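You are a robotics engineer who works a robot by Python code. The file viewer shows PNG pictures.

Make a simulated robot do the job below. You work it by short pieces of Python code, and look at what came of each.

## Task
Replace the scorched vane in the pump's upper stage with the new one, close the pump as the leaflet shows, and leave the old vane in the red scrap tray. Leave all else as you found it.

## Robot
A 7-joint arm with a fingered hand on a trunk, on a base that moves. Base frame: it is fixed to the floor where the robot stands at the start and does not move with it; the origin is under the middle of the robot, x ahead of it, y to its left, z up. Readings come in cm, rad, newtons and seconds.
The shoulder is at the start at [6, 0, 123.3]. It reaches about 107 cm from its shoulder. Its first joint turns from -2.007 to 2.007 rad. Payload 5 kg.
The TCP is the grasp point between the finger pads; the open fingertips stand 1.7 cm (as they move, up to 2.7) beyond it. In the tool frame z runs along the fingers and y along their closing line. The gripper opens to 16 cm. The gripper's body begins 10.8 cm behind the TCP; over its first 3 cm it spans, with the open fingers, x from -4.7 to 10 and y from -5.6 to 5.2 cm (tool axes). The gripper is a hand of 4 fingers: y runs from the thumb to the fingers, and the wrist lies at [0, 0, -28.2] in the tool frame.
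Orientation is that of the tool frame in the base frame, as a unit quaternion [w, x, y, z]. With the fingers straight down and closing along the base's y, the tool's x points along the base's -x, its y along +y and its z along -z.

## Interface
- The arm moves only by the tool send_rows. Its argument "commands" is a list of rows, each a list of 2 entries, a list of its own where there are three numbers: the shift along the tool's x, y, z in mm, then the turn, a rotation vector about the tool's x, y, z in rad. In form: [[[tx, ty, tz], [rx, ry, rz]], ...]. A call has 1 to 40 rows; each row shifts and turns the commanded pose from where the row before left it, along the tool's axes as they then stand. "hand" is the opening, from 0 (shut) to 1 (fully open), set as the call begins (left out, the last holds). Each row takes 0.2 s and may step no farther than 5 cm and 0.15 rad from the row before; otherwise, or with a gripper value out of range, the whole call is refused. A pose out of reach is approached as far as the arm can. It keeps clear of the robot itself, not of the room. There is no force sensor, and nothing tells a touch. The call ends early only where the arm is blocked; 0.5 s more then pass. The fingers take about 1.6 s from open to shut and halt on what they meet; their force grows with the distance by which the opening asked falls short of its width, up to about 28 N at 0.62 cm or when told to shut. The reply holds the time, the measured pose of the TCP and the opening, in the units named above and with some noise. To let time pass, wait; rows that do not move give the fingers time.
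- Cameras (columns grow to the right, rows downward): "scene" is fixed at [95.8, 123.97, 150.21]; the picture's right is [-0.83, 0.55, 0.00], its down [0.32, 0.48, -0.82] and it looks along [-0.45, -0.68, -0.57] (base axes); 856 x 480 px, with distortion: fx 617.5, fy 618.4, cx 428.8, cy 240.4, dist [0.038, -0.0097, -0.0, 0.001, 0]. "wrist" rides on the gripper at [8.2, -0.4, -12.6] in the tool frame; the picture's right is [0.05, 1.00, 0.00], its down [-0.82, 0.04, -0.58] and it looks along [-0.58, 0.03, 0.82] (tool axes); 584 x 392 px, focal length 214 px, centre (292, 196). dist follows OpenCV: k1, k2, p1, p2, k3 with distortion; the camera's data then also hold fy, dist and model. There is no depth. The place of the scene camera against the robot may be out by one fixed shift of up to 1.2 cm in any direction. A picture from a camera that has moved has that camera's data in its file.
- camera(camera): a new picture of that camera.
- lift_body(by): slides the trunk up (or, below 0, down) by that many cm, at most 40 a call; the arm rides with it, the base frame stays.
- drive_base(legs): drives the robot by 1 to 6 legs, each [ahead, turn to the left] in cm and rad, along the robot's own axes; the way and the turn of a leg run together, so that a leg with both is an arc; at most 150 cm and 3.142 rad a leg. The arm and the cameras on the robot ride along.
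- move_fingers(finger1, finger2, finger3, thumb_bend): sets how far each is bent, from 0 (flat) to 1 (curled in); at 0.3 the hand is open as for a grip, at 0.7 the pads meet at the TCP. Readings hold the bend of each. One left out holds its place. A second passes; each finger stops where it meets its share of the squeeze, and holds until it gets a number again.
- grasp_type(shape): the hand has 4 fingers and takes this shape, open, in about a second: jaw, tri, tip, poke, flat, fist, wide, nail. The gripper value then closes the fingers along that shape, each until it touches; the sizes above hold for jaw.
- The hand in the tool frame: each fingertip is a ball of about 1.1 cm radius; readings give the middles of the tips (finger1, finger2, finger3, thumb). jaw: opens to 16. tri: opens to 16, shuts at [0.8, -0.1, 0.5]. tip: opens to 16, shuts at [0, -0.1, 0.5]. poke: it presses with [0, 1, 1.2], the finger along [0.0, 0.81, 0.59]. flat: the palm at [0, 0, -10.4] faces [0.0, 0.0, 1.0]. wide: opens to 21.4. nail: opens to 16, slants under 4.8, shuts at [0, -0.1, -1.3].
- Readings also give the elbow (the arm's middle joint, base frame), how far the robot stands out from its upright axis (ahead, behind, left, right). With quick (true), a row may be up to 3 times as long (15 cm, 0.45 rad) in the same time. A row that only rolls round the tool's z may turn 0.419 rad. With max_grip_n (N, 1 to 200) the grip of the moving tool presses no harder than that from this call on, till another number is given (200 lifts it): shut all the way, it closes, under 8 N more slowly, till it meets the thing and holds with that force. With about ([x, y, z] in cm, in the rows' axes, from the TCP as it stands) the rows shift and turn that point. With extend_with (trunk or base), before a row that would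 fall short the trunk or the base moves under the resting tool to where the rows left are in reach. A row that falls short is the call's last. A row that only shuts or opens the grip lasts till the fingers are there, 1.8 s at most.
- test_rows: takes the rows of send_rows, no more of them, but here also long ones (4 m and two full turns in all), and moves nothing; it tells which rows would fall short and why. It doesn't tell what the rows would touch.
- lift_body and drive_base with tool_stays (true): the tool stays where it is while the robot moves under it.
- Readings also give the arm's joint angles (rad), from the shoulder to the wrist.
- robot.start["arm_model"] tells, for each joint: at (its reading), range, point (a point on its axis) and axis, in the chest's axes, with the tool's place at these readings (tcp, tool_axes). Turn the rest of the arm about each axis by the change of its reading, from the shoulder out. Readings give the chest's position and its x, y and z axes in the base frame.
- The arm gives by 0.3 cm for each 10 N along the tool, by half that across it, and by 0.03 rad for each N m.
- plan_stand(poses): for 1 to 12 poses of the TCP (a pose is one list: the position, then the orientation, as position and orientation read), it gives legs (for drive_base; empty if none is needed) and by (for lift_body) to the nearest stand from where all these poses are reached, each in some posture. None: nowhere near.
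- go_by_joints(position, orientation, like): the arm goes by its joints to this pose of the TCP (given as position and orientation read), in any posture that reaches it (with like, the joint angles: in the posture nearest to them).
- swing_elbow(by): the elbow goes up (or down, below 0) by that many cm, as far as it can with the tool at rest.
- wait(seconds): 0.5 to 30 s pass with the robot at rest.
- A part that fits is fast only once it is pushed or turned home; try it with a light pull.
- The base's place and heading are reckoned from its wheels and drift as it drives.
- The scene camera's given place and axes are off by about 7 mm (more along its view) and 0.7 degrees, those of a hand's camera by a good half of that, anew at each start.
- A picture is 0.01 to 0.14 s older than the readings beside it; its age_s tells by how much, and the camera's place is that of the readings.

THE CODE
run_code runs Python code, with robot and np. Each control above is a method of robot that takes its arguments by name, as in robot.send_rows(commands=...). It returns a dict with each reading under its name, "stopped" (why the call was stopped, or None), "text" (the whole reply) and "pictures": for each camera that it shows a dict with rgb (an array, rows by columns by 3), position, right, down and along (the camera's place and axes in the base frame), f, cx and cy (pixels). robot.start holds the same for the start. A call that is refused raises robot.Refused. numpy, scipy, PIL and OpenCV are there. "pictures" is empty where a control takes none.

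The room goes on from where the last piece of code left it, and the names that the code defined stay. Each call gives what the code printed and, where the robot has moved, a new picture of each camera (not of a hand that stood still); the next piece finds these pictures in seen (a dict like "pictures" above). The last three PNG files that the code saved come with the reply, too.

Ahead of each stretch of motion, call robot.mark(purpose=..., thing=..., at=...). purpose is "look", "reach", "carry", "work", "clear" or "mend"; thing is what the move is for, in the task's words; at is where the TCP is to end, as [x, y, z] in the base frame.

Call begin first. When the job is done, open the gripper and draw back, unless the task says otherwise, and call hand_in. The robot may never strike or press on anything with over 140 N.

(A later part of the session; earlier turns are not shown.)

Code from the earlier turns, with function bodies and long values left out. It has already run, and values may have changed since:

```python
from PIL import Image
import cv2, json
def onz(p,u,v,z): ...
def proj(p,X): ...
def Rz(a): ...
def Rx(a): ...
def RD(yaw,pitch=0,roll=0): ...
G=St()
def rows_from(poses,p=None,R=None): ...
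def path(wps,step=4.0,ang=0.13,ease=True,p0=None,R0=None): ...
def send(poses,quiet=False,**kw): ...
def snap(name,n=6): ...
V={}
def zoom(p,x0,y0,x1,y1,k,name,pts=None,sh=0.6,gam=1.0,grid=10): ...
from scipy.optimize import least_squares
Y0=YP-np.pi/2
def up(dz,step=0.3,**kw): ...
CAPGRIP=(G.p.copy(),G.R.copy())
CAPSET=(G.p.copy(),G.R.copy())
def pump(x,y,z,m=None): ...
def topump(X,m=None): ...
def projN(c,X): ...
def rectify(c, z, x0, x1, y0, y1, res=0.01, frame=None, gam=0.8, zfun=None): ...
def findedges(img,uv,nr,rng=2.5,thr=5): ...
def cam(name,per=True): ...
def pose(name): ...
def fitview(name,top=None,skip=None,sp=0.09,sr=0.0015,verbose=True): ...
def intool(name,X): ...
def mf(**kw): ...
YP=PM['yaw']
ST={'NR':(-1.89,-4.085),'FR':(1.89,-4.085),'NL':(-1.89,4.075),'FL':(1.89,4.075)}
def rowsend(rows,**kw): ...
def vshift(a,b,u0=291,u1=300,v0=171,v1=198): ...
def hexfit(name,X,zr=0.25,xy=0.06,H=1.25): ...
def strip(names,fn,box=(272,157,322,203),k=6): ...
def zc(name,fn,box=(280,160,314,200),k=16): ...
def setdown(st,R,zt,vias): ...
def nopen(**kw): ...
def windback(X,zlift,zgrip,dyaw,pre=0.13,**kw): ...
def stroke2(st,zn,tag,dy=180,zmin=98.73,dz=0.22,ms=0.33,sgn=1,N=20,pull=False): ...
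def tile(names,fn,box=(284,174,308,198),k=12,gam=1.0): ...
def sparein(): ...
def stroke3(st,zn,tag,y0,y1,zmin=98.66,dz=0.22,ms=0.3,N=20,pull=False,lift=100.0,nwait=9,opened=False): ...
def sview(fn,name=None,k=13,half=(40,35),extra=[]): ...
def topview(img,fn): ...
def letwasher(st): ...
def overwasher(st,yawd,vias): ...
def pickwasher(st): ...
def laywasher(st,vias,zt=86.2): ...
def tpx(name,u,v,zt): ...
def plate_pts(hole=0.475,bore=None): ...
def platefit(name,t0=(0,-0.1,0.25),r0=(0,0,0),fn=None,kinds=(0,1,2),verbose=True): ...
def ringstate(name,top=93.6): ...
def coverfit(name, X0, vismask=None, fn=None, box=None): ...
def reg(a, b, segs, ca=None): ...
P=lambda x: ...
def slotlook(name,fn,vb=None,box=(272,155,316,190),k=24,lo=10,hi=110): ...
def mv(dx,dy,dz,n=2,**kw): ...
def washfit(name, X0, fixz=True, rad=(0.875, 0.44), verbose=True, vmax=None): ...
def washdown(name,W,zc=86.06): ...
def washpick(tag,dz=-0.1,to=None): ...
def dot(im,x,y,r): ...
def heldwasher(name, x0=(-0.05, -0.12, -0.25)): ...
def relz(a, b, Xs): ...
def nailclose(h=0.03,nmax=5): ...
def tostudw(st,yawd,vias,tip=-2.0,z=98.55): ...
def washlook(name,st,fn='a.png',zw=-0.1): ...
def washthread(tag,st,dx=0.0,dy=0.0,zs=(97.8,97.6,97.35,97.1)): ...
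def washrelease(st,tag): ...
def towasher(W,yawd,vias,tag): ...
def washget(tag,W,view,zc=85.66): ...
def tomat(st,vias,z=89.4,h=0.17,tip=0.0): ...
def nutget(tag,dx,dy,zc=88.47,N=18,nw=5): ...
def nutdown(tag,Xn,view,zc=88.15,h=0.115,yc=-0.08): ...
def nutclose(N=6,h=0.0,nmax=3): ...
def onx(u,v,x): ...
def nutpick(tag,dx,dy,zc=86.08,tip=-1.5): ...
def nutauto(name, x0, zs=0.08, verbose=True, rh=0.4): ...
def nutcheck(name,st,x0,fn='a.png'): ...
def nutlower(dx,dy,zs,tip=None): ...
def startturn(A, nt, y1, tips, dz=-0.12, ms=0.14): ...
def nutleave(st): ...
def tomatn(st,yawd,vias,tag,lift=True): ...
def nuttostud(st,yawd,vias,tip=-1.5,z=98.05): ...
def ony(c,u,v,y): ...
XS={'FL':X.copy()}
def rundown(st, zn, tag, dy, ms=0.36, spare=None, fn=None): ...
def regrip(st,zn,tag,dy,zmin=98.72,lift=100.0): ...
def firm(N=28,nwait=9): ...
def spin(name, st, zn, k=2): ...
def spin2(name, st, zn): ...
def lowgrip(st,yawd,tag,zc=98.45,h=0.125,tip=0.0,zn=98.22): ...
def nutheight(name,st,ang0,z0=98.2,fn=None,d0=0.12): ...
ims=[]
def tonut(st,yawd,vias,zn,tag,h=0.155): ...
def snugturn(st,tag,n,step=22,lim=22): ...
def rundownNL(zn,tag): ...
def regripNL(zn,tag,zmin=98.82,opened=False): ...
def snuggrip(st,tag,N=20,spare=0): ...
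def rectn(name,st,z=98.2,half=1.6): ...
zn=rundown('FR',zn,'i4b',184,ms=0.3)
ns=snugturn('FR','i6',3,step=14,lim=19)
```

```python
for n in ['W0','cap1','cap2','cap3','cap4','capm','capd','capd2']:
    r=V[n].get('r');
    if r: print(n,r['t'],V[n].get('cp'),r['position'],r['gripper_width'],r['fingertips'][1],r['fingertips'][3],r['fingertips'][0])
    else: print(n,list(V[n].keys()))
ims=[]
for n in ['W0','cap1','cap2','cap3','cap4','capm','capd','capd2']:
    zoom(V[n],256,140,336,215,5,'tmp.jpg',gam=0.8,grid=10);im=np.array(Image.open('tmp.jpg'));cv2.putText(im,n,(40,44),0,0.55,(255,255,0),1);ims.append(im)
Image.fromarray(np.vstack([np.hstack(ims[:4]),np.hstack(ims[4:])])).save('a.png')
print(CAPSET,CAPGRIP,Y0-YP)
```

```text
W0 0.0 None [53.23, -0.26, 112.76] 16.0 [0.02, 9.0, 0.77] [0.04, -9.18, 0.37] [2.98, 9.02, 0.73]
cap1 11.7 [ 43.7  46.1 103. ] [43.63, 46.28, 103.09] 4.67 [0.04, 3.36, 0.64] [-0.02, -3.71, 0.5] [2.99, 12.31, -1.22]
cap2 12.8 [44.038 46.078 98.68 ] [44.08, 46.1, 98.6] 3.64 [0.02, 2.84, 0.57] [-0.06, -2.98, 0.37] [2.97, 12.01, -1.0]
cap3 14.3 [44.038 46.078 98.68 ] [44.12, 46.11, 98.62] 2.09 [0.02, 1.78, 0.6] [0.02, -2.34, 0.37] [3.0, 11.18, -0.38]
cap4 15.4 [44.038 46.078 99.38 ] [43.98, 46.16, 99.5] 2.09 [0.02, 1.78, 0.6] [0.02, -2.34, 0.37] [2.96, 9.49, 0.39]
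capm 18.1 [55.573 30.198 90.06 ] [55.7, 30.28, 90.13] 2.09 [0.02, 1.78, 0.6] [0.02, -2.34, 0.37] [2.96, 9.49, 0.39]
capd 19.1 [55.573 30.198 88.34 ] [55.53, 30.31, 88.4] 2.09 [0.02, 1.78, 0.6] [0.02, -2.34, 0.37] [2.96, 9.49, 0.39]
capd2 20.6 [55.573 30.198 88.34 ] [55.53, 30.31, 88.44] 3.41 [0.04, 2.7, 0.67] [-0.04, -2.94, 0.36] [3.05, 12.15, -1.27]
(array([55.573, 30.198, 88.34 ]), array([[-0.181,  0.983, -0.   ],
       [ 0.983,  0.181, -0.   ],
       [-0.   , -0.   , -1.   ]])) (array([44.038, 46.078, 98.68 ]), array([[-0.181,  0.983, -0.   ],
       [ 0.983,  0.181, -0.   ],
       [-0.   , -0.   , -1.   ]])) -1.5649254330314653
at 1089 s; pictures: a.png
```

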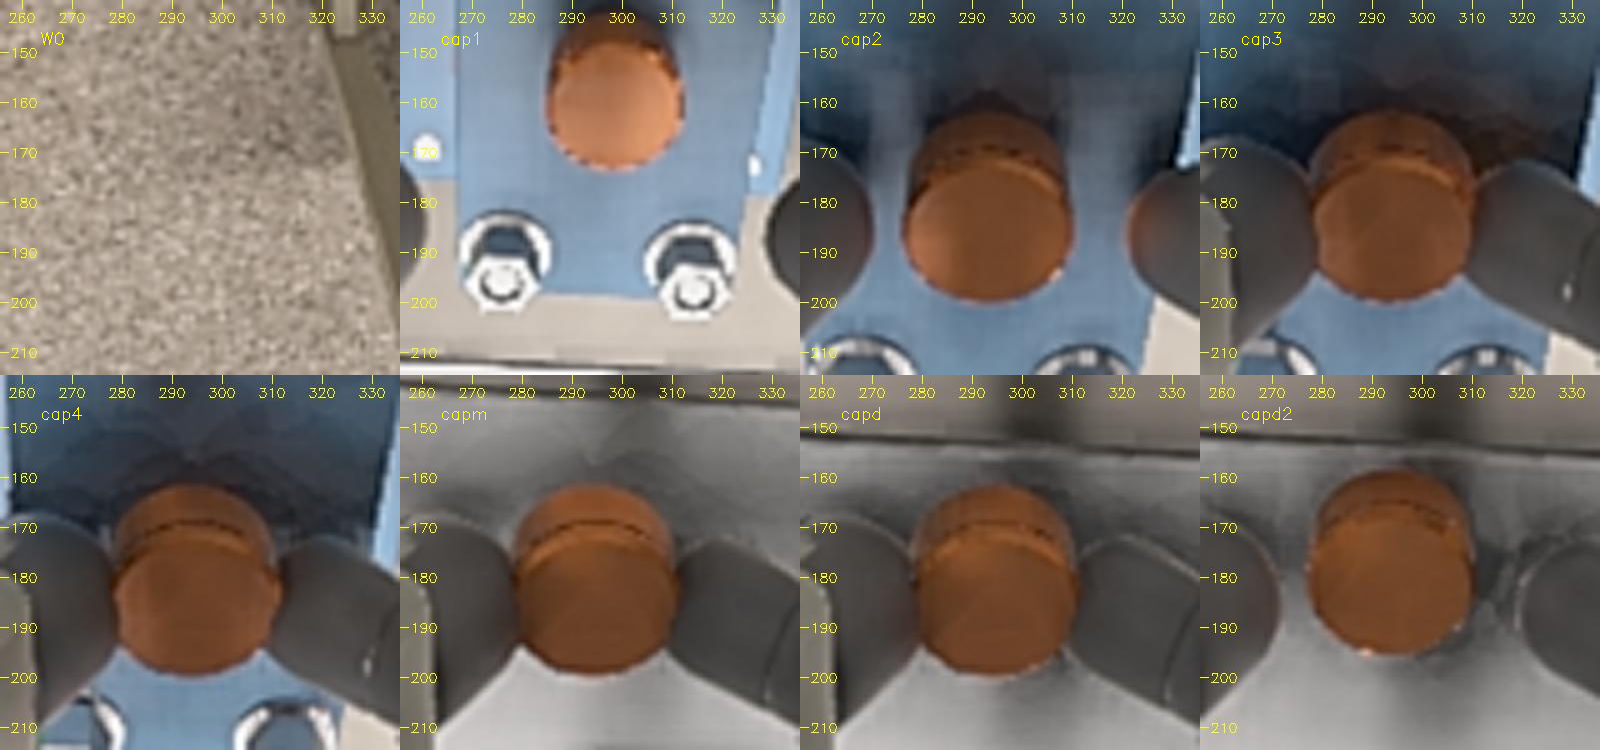

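```python
def capfit(name,X0,fixz=True,r=1.2,H=1.65,verbose=True,tilt=False):
    # cap: top circle and the front of its bottom circle
    c=cam(name);img=V[name]['rgbf'];o=c['position']-X0;a0=np.arctan2(o[1],o[0])
    a=a0+np.radians(np.r_[np.arange(-50,51,12.5),np.arange(125,236,10)]);b=a0+np.radians(np.arange(-60,61,12))
    U=np.c_[np.cos(a),np.sin(a),0*a];Ub=np.c_[np.cos(b),np.sin(b),0*b]
    P=lambda x:X0+x[:3]+np.r_[U*x[3],Ub*x[3]+[0,0,-x[4]]];T=np.c_[-np.r_[U,Ub][:,1],np.r_[U,Ub][:,0],np.zeros(len(a)+len(b))];x=np.array([0,0,0,r,H])
    for rng in(3.0,2.0,1.3):
        uv=projN(c,P(x));d=projN(c,P(x)+0.01*T)-uv;d/=np.linalg.norm(d,axis=1)[:,None];nr=np.c_[-d[:,1],d[:,0]]
        off,ok=findedges(img,uv,nr,rng,thr=4);q=(uv+off[:,None]*nr)[ok]
        f=lambda x:np.r_[((projN(c,P(x)[ok])-q)*nr[ok]).sum(1)/0.4,x[2]/(0.001 if fixz else 0.3),(x[3]-r)/0.03,(x[4]-H)/0.1]
        sol=least_squares(f,x,loss='soft_l1',f_scale=0.7,x_scale=0.1);x=sol.x
    if verbose: print(name,'cap top',topump(X0+x[:3]),'r,H',x[3:],'in tool',intool(name,X0+x[:3]),'n',ok.sum(),'med',np.median(np.abs(sol.fun[:-3]*.4)).round(2))
    return X0+x[:3],[tuple(p) for p in projN(c,P(x))]
C0,_=capfit('cap2',pump(0,0,98.57));C0,_=capfit('cap3',pump(0,0,98.57))
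CM,_=capfit('capd2',onz(cam('capd2'),294,182.3,88.03))
robot.mark(purpose='clear',thing='far right nut',at=[float(x) for x in G.p+[0,0,2.2]])
mf(finger2=0.64,thumb_bend=0.645)
X=XS['FR'];R0=G.R.copy()
A_=[(X+[0,0,99.3],Rz(0.02)@R0),(X+[0,0,100.2],Rz(0.14)@R0),(X+[0,0,100.8],Rz(0.28)@R0)]
rest=np.radians(115)-0.28;rows=rows_from(A_)+[[[0,0,0],[0,0,-rest*w]] for w in np.array([.9,1,1,1,.6])/4.5]
rowsend(rows,max_grip_n=20);G.yaw+=np.radians(115);print(np.degrees(G.yaw-YP))
snap('i7u',12);fitview('i7u',top=96.8);h=hexfit('i7u',pump(*ST['FR'],98.15));print(h);nutheight('i7u','FR',h[1],fn='b.png',d0=0.05)
R=RD(Y0)@Rx(np.radians(-3));X=CM+R@np.array([0,0.1,0])-np.array([0,0.08,0]);X[2]=0
robot.mark(purpose='reach',thing='orange cap',at=[float(x) for x in X+[0,0,88.4]])
pl=path([(pump(3.6,-8,101),None),(pump(7.6,-15.5,97.5),R),(X+[0,0,93],R),(X+[0,0,90.0],R)],step=2.8,ang=0.12)
send(pl,hand=0.23,max_grip_n=12);G.yaw=Y0
snap('e0',10);CM,pp=capfit('e0',CM);zoom(V['e0'],256,135,336,210,11,'a.png',pp,gam=0.8)
```

```text
cap2 cap top [-0.024  0.007 98.57 ] r,H [1.181 1.779] in tool [ 0.179 -0.253  0.145] n 26 med 0.17
cap3 cap top [-0.038  0.025 98.57 ] r,H [1.174 1.321] in tool [ 0.227 -0.22   0.075] n 28 med 0.12
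capd2 cap top [  8.457 -17.385  88.03 ] r,H [1.183 1.141] in tool [ 0.389 -0.202  0.43 ] n 30 med 0.15
-110.00000000000001
i7u n 124 med 0.1 tcp(pump) [  1.955  -4.044 100.844] -cmd [-0.054  0.131  0.044] -prior [-0.04   0.068  0.127] sd [0.024 0.022 0.028]
[  4.775 -15.     98.05   -0.06    0.   ]
i7u nut top 98.067 hex -19.7 0.614 stud below nut top 0.032 r 0.293
t 1094.8 pos [55.36, 30.69, 90.0] cmd [55.35  30.552 90.   ] w 3.6 stopped None q [-0.86, 0.841, -0.391, 1.714, 0.272, 0.737, -0.147]
 rot err [ 0.005 -0.     0.003] tips [[3.06, 12.49, -1.5], [0.01, 2.84, 0.74], [-2.92, 12.45, -1.48], [-0.05, -3.09, 0.33]] chest [0.0, 0.02, 123.31]
e0 cap top [  8.577 -17.319  88.03 ] r,H [1.132 1.491] in tool [-0.034 -0.126  1.978] n 32 med 0.38
at 1095 s; pictures: scene, wrist, b.png, a.png
```

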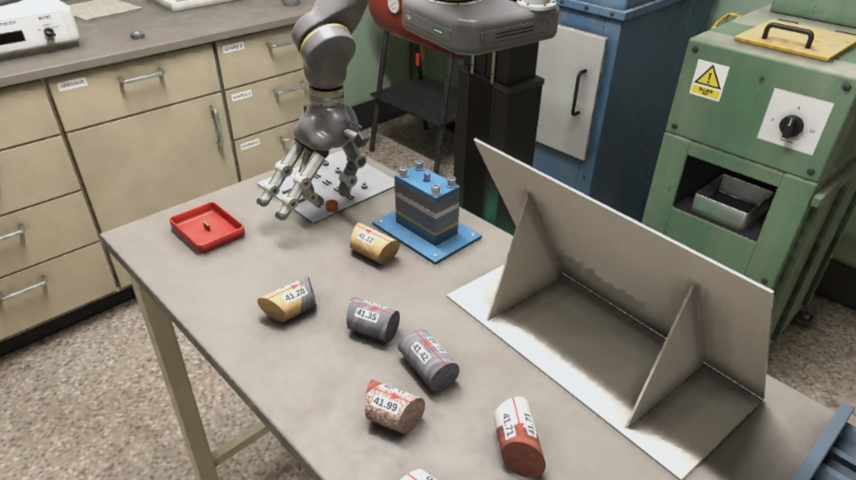

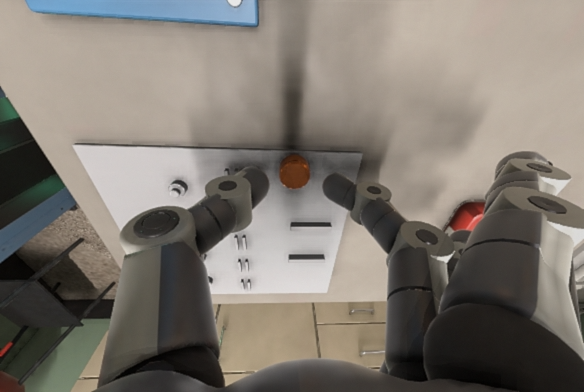

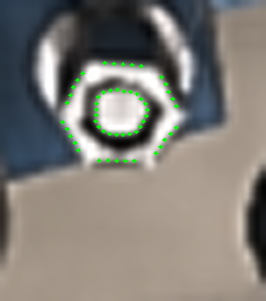

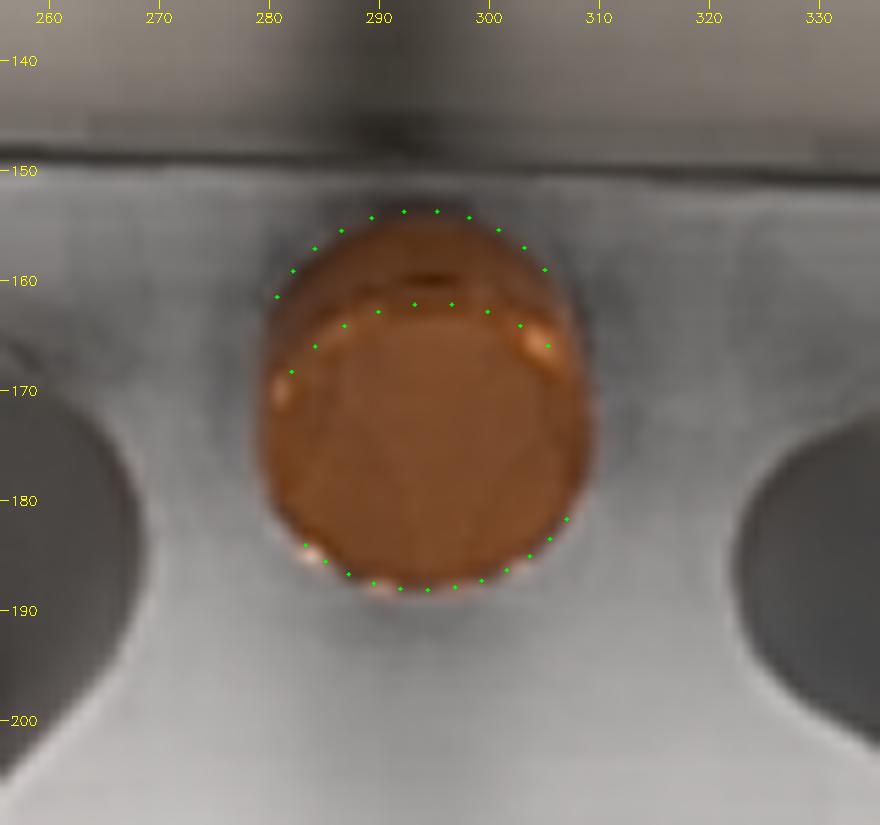

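```python
ims=[]
for n in ['p6','e0','i53']:
    im=rectify(cam(n),86.9,0,13,-22,-14,res=0.02,gam=0.8).copy()
    for x in range(0,14):
        cv2.putText(im,str(x),(3,int((13-x)/0.02)+5),0,0.45,(255,255,0),1)
    for y in range(-22,-13):
        cv2.putText(im,str(y),(int((-14-y)/0.02)-12,14),0,0.45,(255,255,0),1)
    ims.append(im)
Image.fromarray(np.hstack(ims)).save('a.png')
for n in ['i53','j4g','me','i52']:
    try: capfit(n,pump(8.55,-17.33,87.88),H=1.45)
    except Exception as e: print(n,e)
```

```text
i53 cap top [  8.479 -17.446  87.88 ] r,H [1.198 1.252] in tool [10.194 10.866 10.802] n 32 med 0.05
j4g cap top [  8.569 -17.428  87.88 ] r,H [1.201 1.449] in tool [14.793  8.19  10.762] n 4 med 0.33
me cap top [  8.516 -17.446  87.88 ] r,H [1.199 1.25 ] in tool [ 9.12  13.714  9.999] n 32 med 0.1
i52 cap top [  8.481 -17.474  87.88 ] r,H [1.187 1.286] in tool [ 6.366 13.427 10.878] n 32 med 0.11
at 1095 s; pictures: a.png
```

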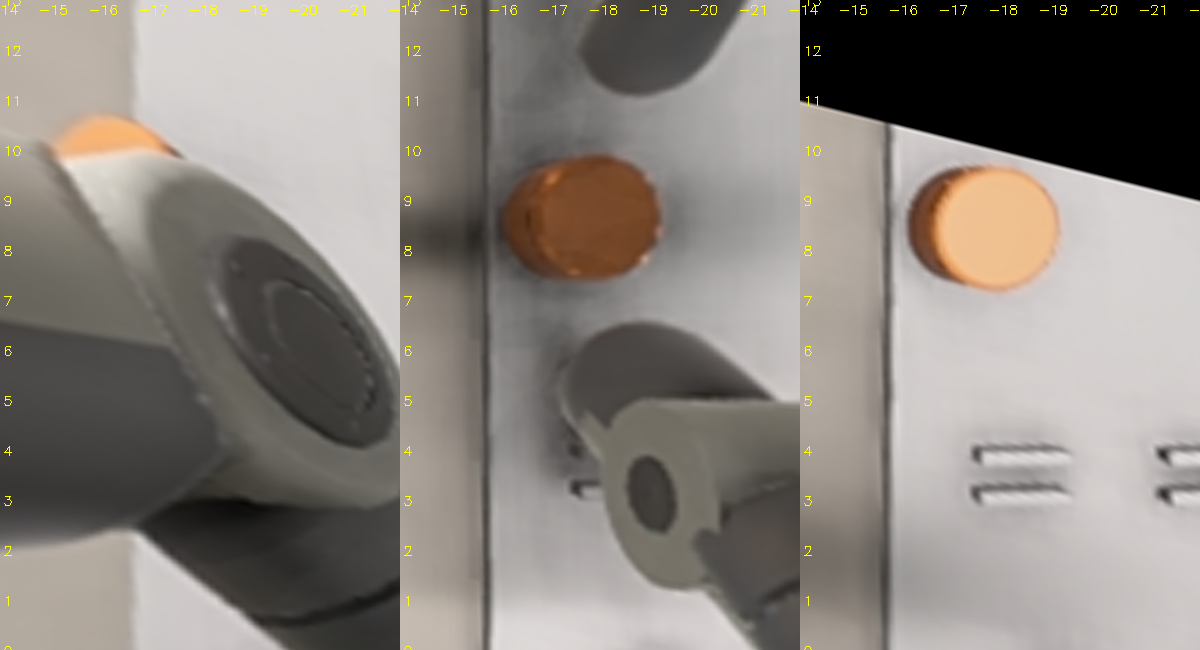

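```python
CM=pump(8.53,-17.33,87.72)
YCAP=YP+np.radians(-112);T=Rx(np.radians(-2));R=RD(YCAP)@T;X=CM+R@np.array([0,0.12,0])-np.array([0,0.1,0]);X[2]=0
robot.mark(purpose='reach',thing='orange cap',at=[float(x) for x in X+[0,0,86.4]])
send(path([(X+[0,0,92.2],R)],step=1.1,ang=0.13),quiet=True);G.yaw=YCAP
G.last=robot.grasp_type(shape='nail')
pl=[(X+[0,0,z],R) for z in(92.1,92.0,91.85,91.7,91.5,91.3,91.1,90.9,90.3,89.4,88.6,88.1,87.9)]
send(pl,hand=0.21,max_grip_n=10)
snap('e1',10);CM,pp=capfit('e1',CM,H=1.27);zoom(V['e1'],190,140,380,240,7,'a.png',pp,gam=0.8)
```

```text
t 1100.0 pos [55.37, 30.63, 87.73] cmd [55.432 30.556 87.9  ] w 3.39 stopped None q [-0.913, 0.913, -0.463, 1.682, 0.374, 0.764, 0.162]
 rot err [ 0.001  0.001 -0.001] tips [[3.01, 12.36, -1.36], [0.02, 2.65, -1.29], [-2.96, 11.87, -0.94], [0.01, -3.1, -1.38]] chest [-0.03, 0.03, 123.31]
e1 cap top [  8.547 -17.507  87.72 ] r,H [1.191 1.235] in tool [-0.115 -0.021  0.068] n 32 med 0.18
at 1100 s; pictures: scene, wrist, a.png
```

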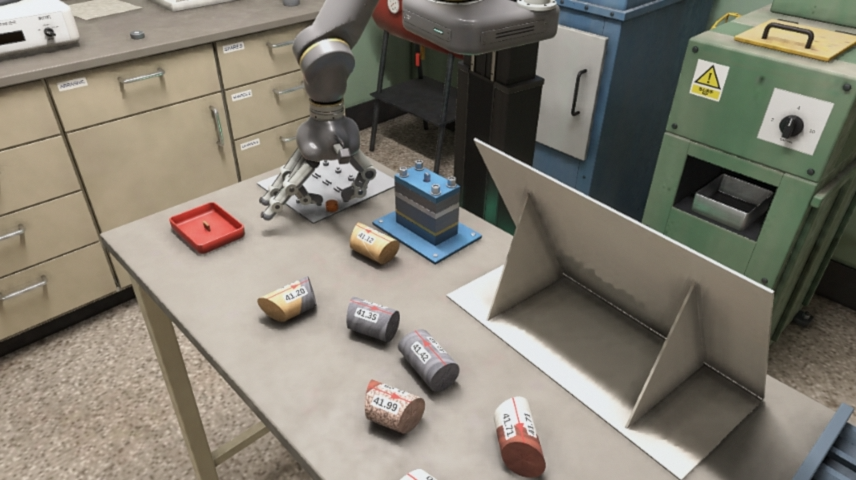

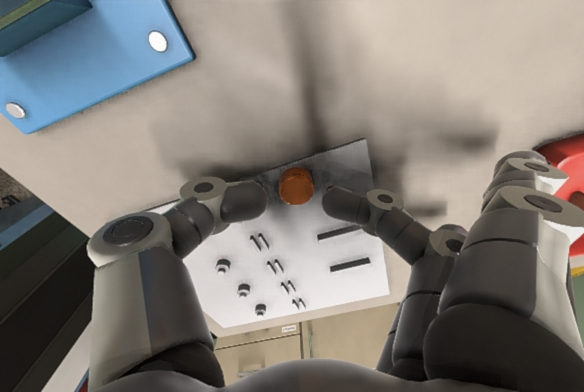

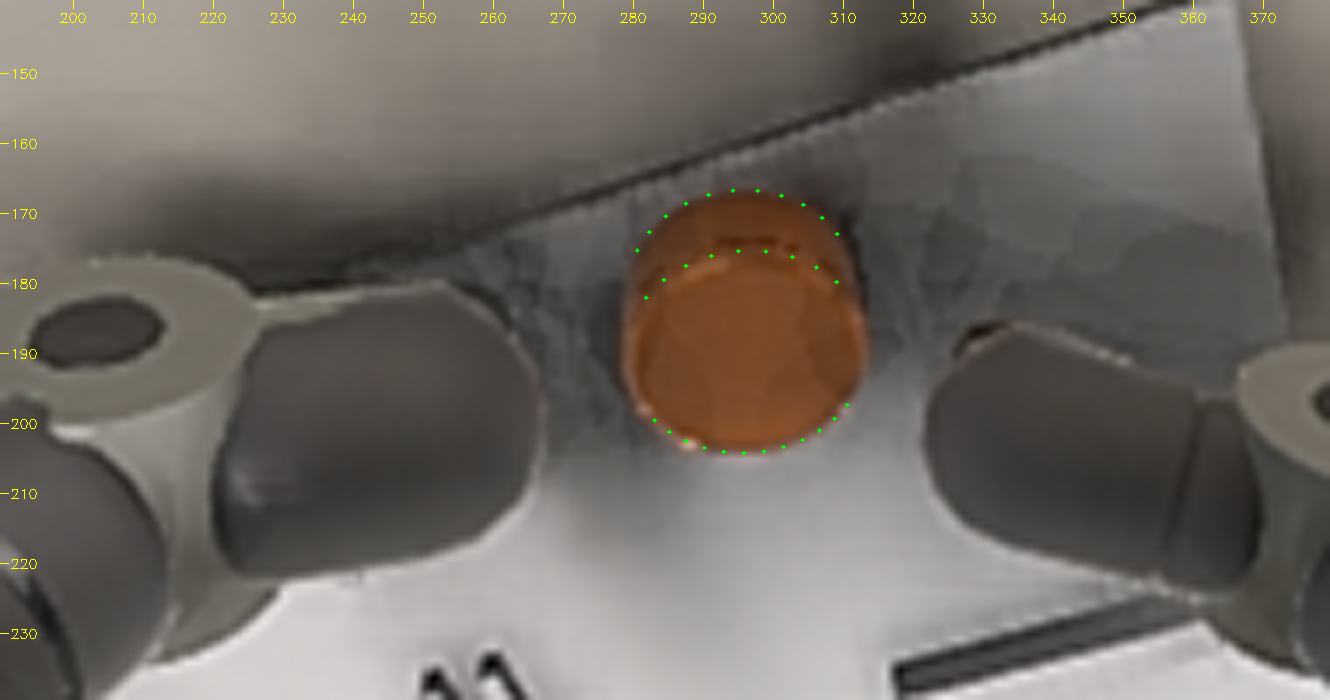

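```python
d=G.R@np.array([-0.1,0.15,0]);X=G.p+d;X[2]=0
send([(X+[0,0,z],G.R) for z in (87.4,86.8,86.35,86.1)])
snap('e2',8);t,R=pose('e2');C_,pp=capfit('e2',t+R@np.array([0,-0.15,-1.3]),H=1.25);zoom(V['e2'],250,160,340,230,11,'a.png',pp,gam=0.8)
```

```text
t 1101.1 pos [55.34, 30.54, 86.4] cmd [55.558 30.427 86.1  ] w 3.42 stopped None q [-0.895, 0.941, -0.445, 1.67, 0.389, 0.744, 0.155]
 rot err [ 0.004  0.    -0.002] tips [[3.04, 12.51, -1.49], [0.02, 2.65, -1.29], [-3.0, 11.85, -1.02], [-0.02, -2.89, -1.43]] chest [-0.04, -0.06, 123.39]
e2 cap top [  8.429 -17.528  87.686] r,H [1.204 1.277] in tool [-0.113 -0.084 -1.298] n 31 med 0.14
at 1101 s; pictures: scene, wrist, a.png
```

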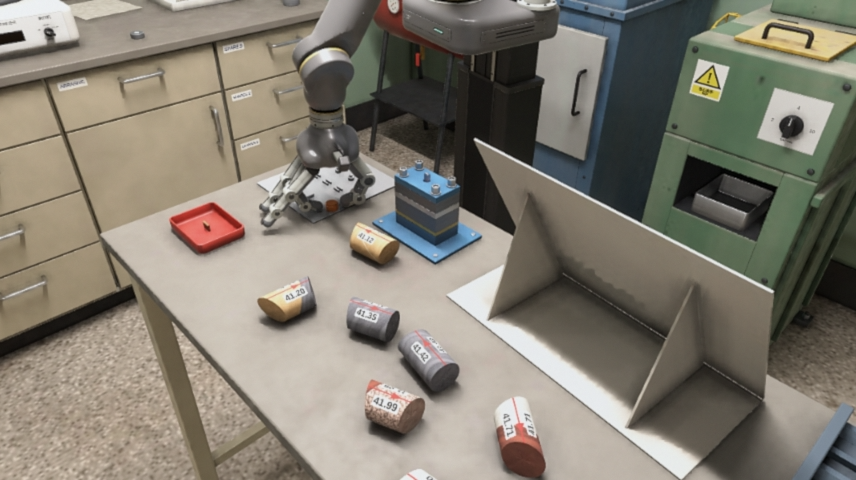

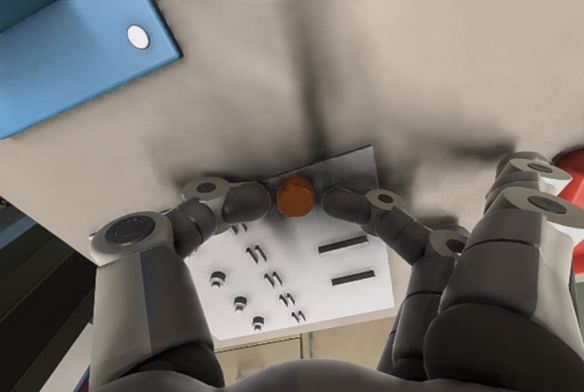

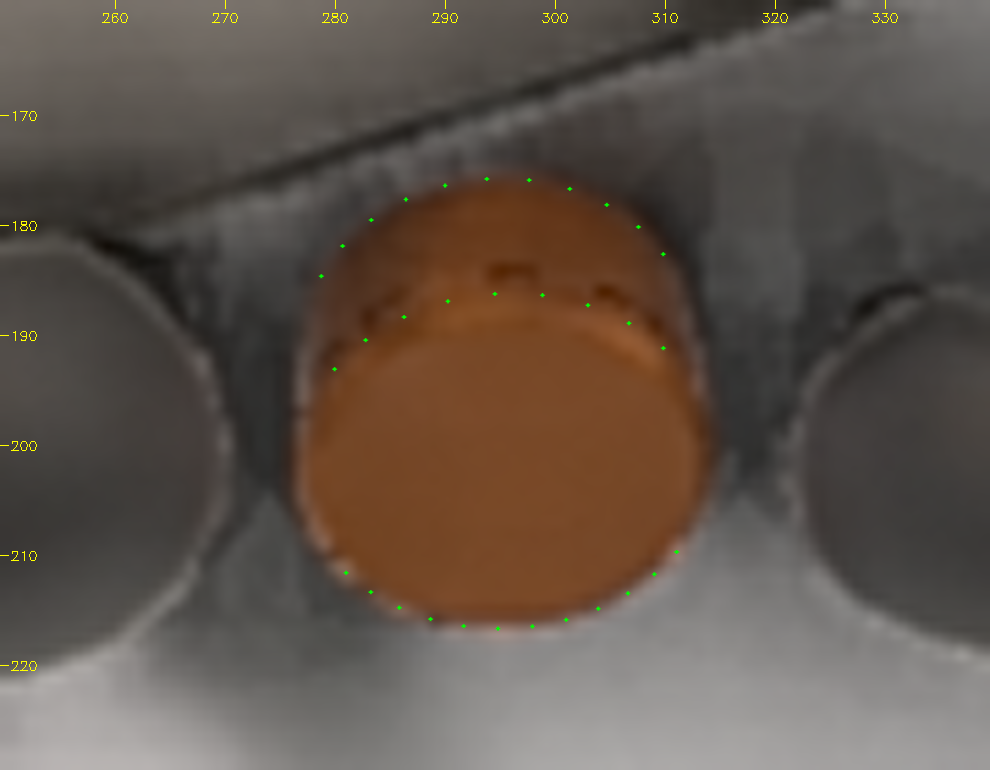

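```python
d=G.R@np.array([-0.06,0,0]);d[2]=0
for i in range(4):
    r=send([(G.p+(d if i==0 else 0)+[0,0,0.012 if i else 0.03],G.R)],quiet=True,**(dict(hand=0.0,max_grip_n=5) if i==0 else {}))
    ft=r['fingertips'];print(r['t'],r['gripper_width'],ft[0],ft[1],ft[3],r['position'])
    if r['gripper_width']<2.45 and i>=1: break
snap('e3',4)
robot.mark(purpose='carry',thing='orange cap',at=[float(x) for x in pump(0,0,97.3)])
p0=G.p.copy();send([(p0+[0,0,z],G.R) for z in(0.5,1.1,1.9)])
snap('e4',10);t,R=pose('e4');C_,pp=capfit('e4',t+R@np.array([-0.05,-0.15,-1.25]),H=1.27,fixz=False)
strip(['e2','e3','e4'],'a.png',box=(262,165,330,225),k=7)
```

```text
1102.6 2.12 [2.96, 11.27, -0.57] [0.03, 1.9, -1.19] [-0.02, -2.43, -1.52] [55.41, 30.66, 86.18]
1103.3 2.04 [3.02, 10.48, -0.09] [0.03, 1.9, -1.19] [-0.02, -2.43, -1.52] [55.48, 30.5, 86.32]
t 1104.4 pos [55.27, 30.4, 87.98] cmd [55.545 30.369 88.042] w 1.95 stopped None q [-0.918, 0.913, -0.476, 1.684, 0.386, 0.771, 0.147]
 rot err [ 0.002 -0.001 -0.002] tips [[3.04, 9.96, 0.22], [0.03, 1.9, -1.19], [-2.98, 10.17, 0.14], [0.0, -2.39, -1.4]] chest [-0.0, 0.03, 123.41]
e4 cap top [  8.374 -17.539  89.482] r,H [1.234 1.065] in tool [-0.009 -0.142 -1.453] n 31 med 0.25
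at 1104 s; pictures: scene, wrist, a.png
```

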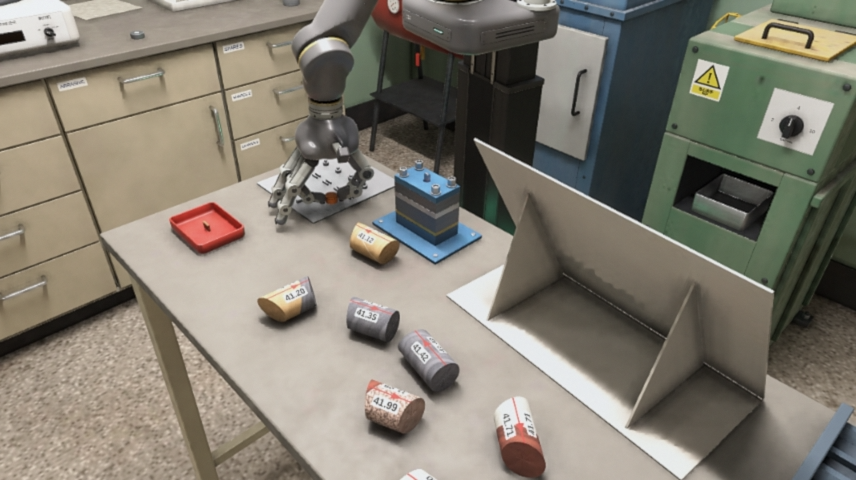

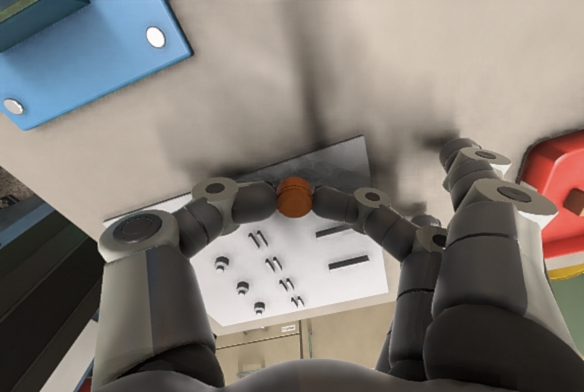

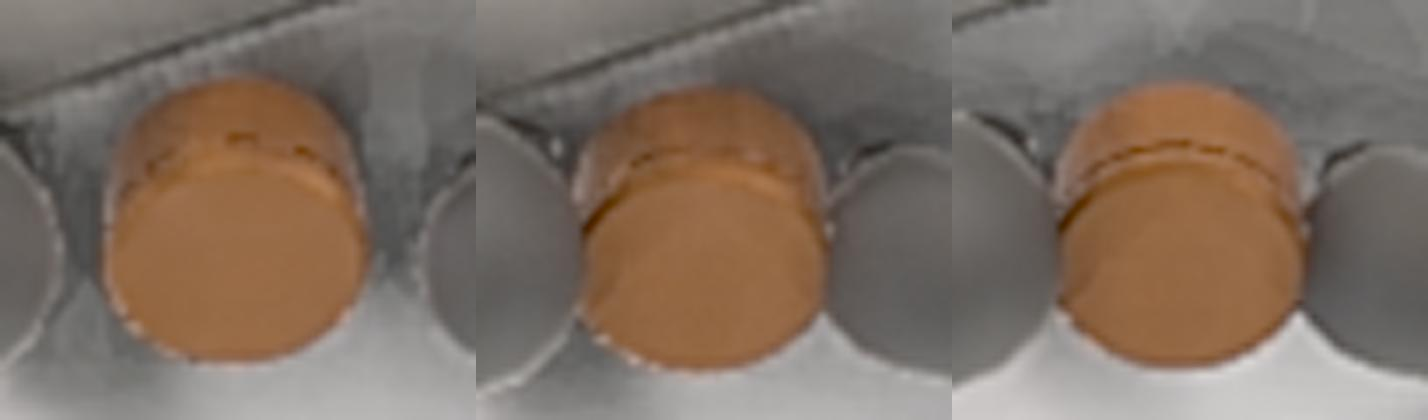

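```python
CT=np.array([-0.08,-0.14,-1.38]);R=G.R.copy();X=pump(-0.03,0.015,0)-R@np.array([CT[0],CT[1],-0.1])-np.array([-0.08,0.08,0]);X[2]=0
pl=path([(pump(8.3,-17.0,92.5),R),(pump(5.6,-11.5,99.5),R),(pump(1.0,-2.5,101.3),R),(X+[0,0,100.2],R),(X+[0,0,98.8],R)],step=2.6)+[(X+[0,0,98.55],R)]
send(pl)
def caplook(name,fn='a.png',zt=-1.38):
    snap(name,12);fitview(name,top=96.8);t,R=pose(name);c=cam(name)
    C_,pp=capfit(name,t+R@np.array([CT[0],CT[1],zt]),H=1.25)
    sh=[tuple(proj(c,pump(-0.01+a*0.275,0.03+b*0.485,z)))+((255,0,0),) for a in(-1,1) for b in(-1,1) for z in(96.8,98.2)]
    zoom(V[name],262,155,330,225,13,fn,pp+sh,gam=0.75);e=np.array([-0.03,0.015])-topump(C_)[:2];print('to go (pump)',e);return e
e=caplook('e5')
```

```text
t 1107.5 pos [43.85, 46.15, 98.37] cmd [44.084 46.226 98.55 ] w 1.97 stopped None q [-1.302, 0.775, -0.569, 1.621, 0.204, 1.018, 0.496]
 rot err [0.004 0.    0.   ] tips [[3.04, 9.96, 0.22], [-0.01, 1.84, -1.17], [-3.01, 10.18, 0.21], [-0.06, -2.32, -1.42]] chest [-0.08, 0.03, 123.37]
e5 n 135 med 0.1 tcp(pump) [ 0.09  -0.061 98.563] -cmd [-0.105 -0.023  0.013] -prior [ 0.009 -0.015  0.073] sd [0.012 0.017 0.027]
e5 cap top [-0.124 -0.087 99.937] r,H [1.206 1.221] in tool [-0.103 -0.145 -1.38 ] n 32 med 0.21
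to go (pump) [0.094 0.102]
at 1108 s; pictures: scene, wrist, a.png
```

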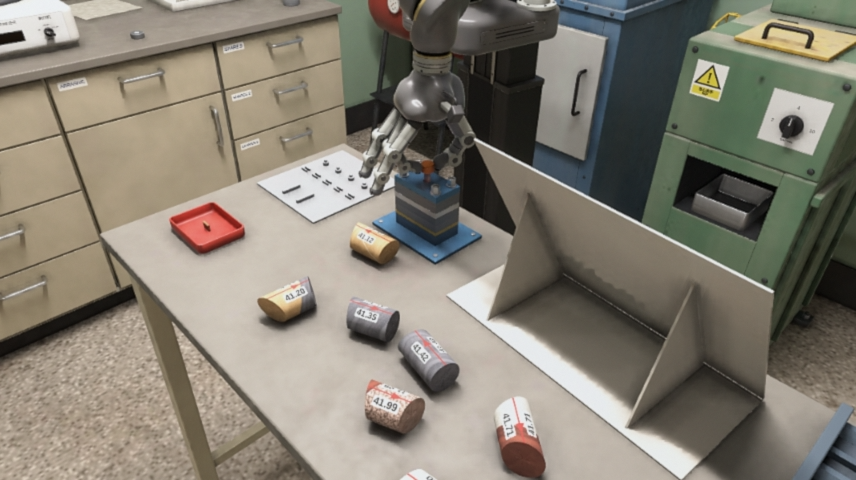

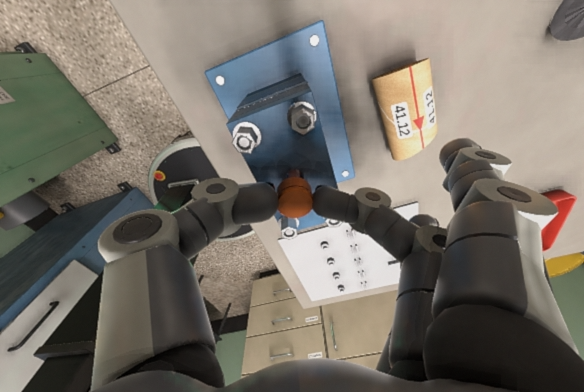

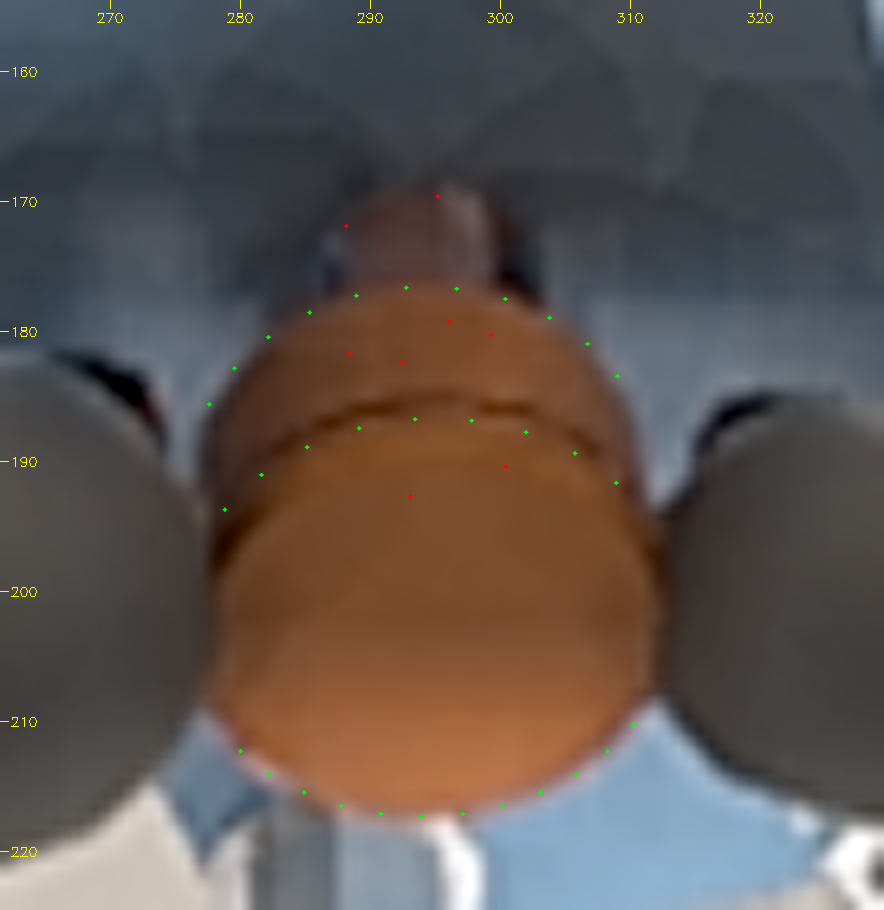

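```python
mv(e[0]*0.8,e[1]*0.8,-0.23,n=2)
e=caplook('e6')
```

```text
t 1108.2 pos [43.91, 46.33, 98.27] cmd [44.144 46.32  98.32 ] w 1.97 stopped None q [-1.302, 0.78, -0.567, 1.618, 0.206, 1.016, 0.496]
 rot err [0.004 0.    0.   ] tips [[3.04, 9.96, 0.22], [-0.01, 1.84, -1.17], [-3.08, 9.96, 0.2], [-0.06, -2.32, -1.42]] chest [-0.09, 0.03, 123.37]
e6 n 131 med 0.09 tcp(pump) [ 0.145  0.046 98.387] -cmd [-0.13  -0.002  0.067] -prior [0.049 0.039 0.076] sd [0.012 0.016 0.029]
e6 cap top [-0.062  0.008 99.762] r,H [1.203 1.236] in tool [-0.113 -0.132 -1.38 ] n 31 med 0.2
to go (pump) [0.032 0.007]
at 1108 s; pictures: scene, wrist, a.png
```

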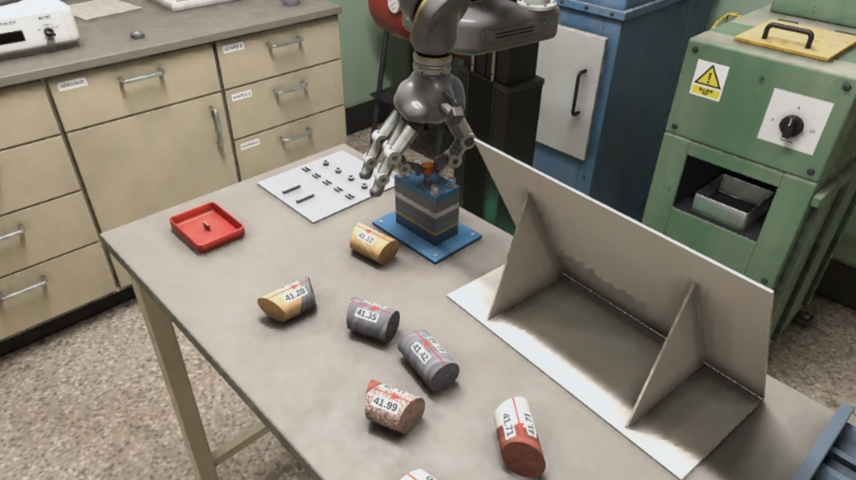

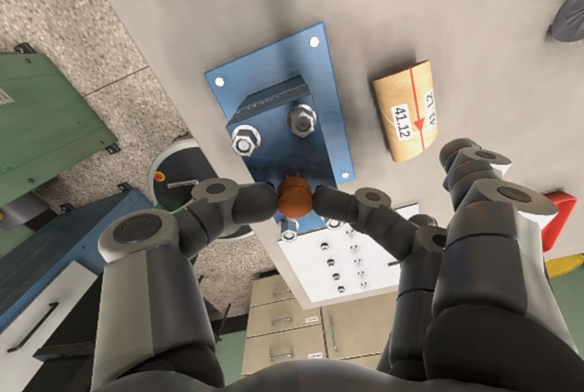

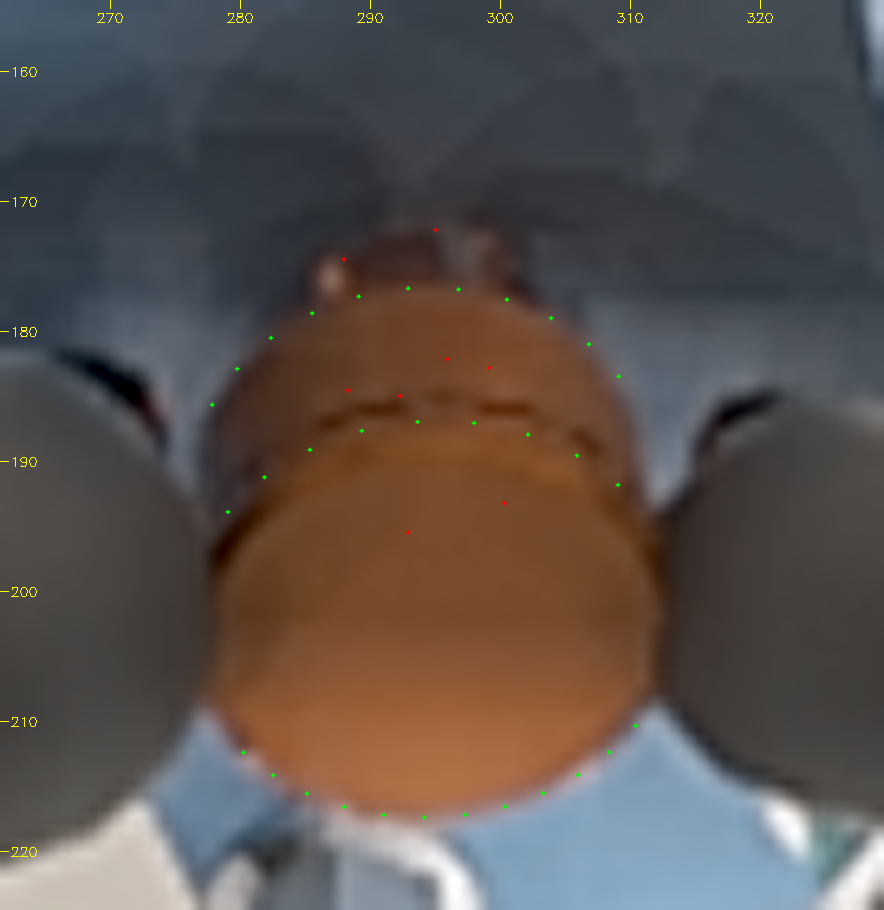

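```python
robot.mark(purpose='work',thing='orange cap',at=[float(x) for x in np.r_[G.p[:2],97.1]])
mv(0.02,0.0,-0.6,n=4)
e=caplook('e7');print(vshift('e6','e7',284,306,178,220))
```

```text
t 1109.5 pos [44.09, 46.37, 97.77] cmd [44.164 46.324 97.72 ] w 1.97 stopped None q [-1.295, 0.791, -0.562, 1.616, 0.213, 1.005, 0.496]
 rot err [0.004 0.    0.   ] tips [[3.04, 9.96, 0.22], [-0.01, 1.84, -1.17], [-3.08, 9.96, 0.2], [-0.06, -2.32, -1.42]] chest [-0.08, 0.03, 123.37]
e7 n 133 med 0.09 tcp(pump) [ 0.282  0.053 97.786] -cmd [-0.016  0.026  0.066] -prior [ 0.02  -0.009  0.045] sd [0.01  0.016 0.028]
e7 cap top [ 0.067  0.024 99.16 ] r,H [1.232 1.17 ] in tool [-0.109 -0.143 -1.38 ] n 31 med 0.4
to go (pump) [-0.097 -0.009]
[0.95 0.3  0.5 ]
at 1109 s; pictures: scene, wrist, a.png
```

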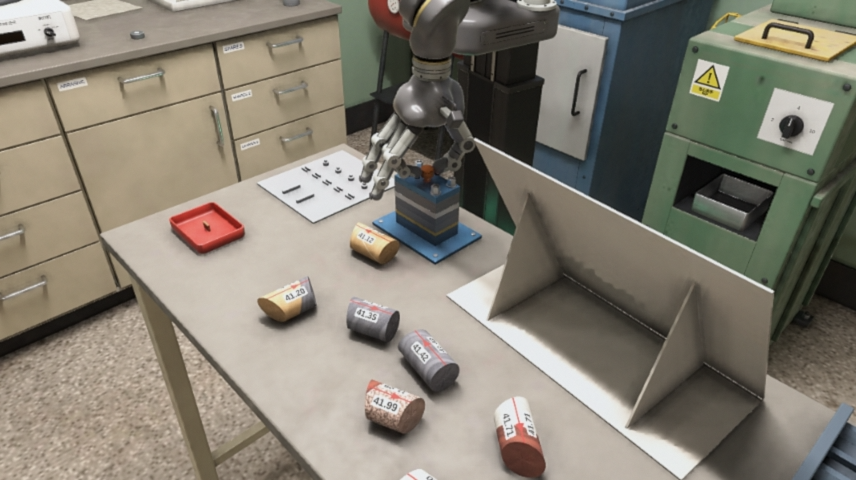

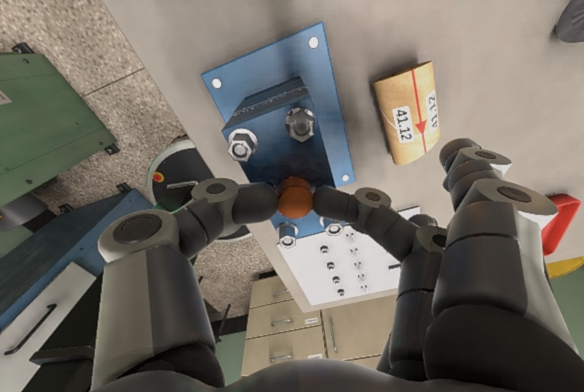

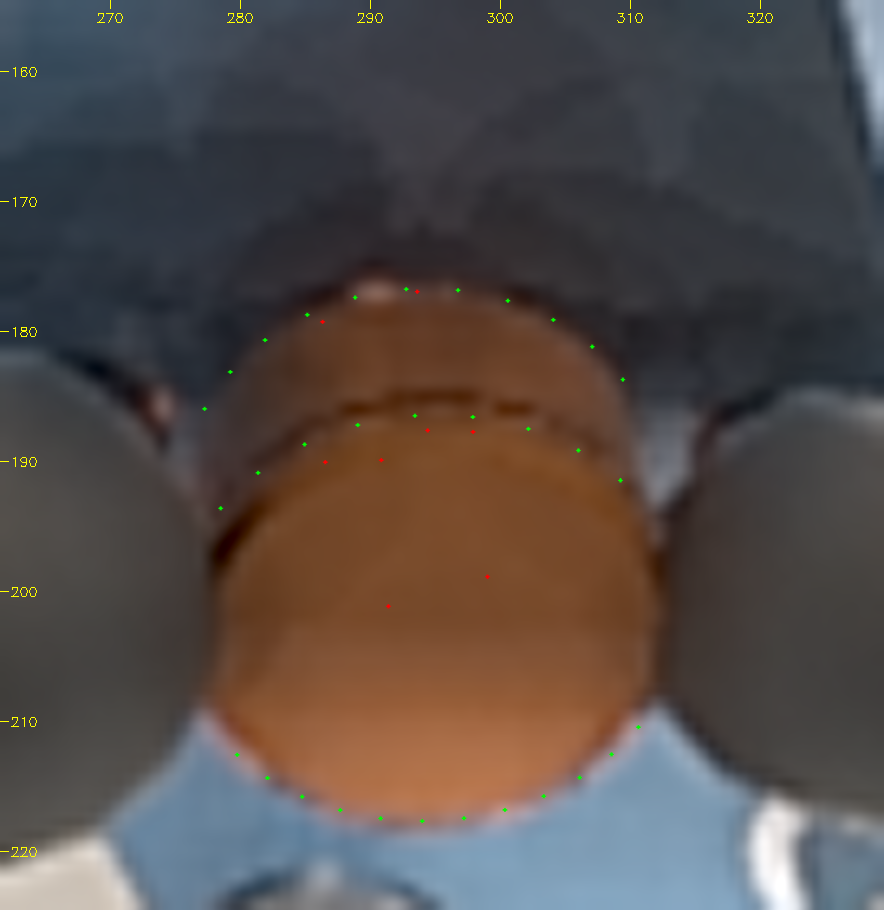

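```python
mv(-0.08,0.0,-0.75,n=5)
snap('e8',12);fitview('e8',top=96.8);print(vshift('e7','e8',284,306,178,220))
def capheight(name):
    # height of the cap's top, with its axis taken to be where it first was
    c=cam(name);C_,pp=capfit(name,pump(-0.03,0.015,98.57),H=1.27,verbose=False);o=c['position']-C_;e_=o[:2]/np.linalg.norm(o[:2]);k=o[2]/np.linalg.norm(o[:2])
    d=(C_-pump(-0.03,0.015,98.57))[:2];print(name,'cap top z',round(98.57-d@e_*k,3),'sideways',round(float(d@[-e_[1],e_[0]]),3));return pp
pp=capheight('e8');zoom(V['e8'],262,160,330,230,12,'a.png',pp,gam=0.75)
for n in['cap1','cap2','cap3']: capheight(n)
```

```text
t 1110.7 pos [44.04, 46.34, 97.06] cmd [44.085 46.31  96.97 ] w 1.98 stopped None q [-1.292, 0.801, -0.555, 1.62, 0.223, 0.99, 0.497]
 rot err [0.004 0.    0.   ] tips [[3.04, 9.96, 0.22], [-0.01, 1.84, -1.17], [-3.08, 9.96, 0.2], [-0.06, -2.32, -1.42]] chest [-0.08, 0.04, 123.37]
e8 n 127 med 0.09 tcp(pump) [ 0.224  0.06  97.061] -cmd [0.004 0.037 0.091] -prior [-0.026  0.054  0.011] sd [0.011 0.015 0.025]
[ 0.97  0.5  -0.5 ]
e8 cap top z 98.496 sideways -0.039
cap1 cap top z 98.676 sideways -0.005
cap2 cap top z 98.573 sideways -0.004
cap3 cap top z 98.55 sideways 0.009
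at 1111 s; pictures: scene, wrist, a.png
```

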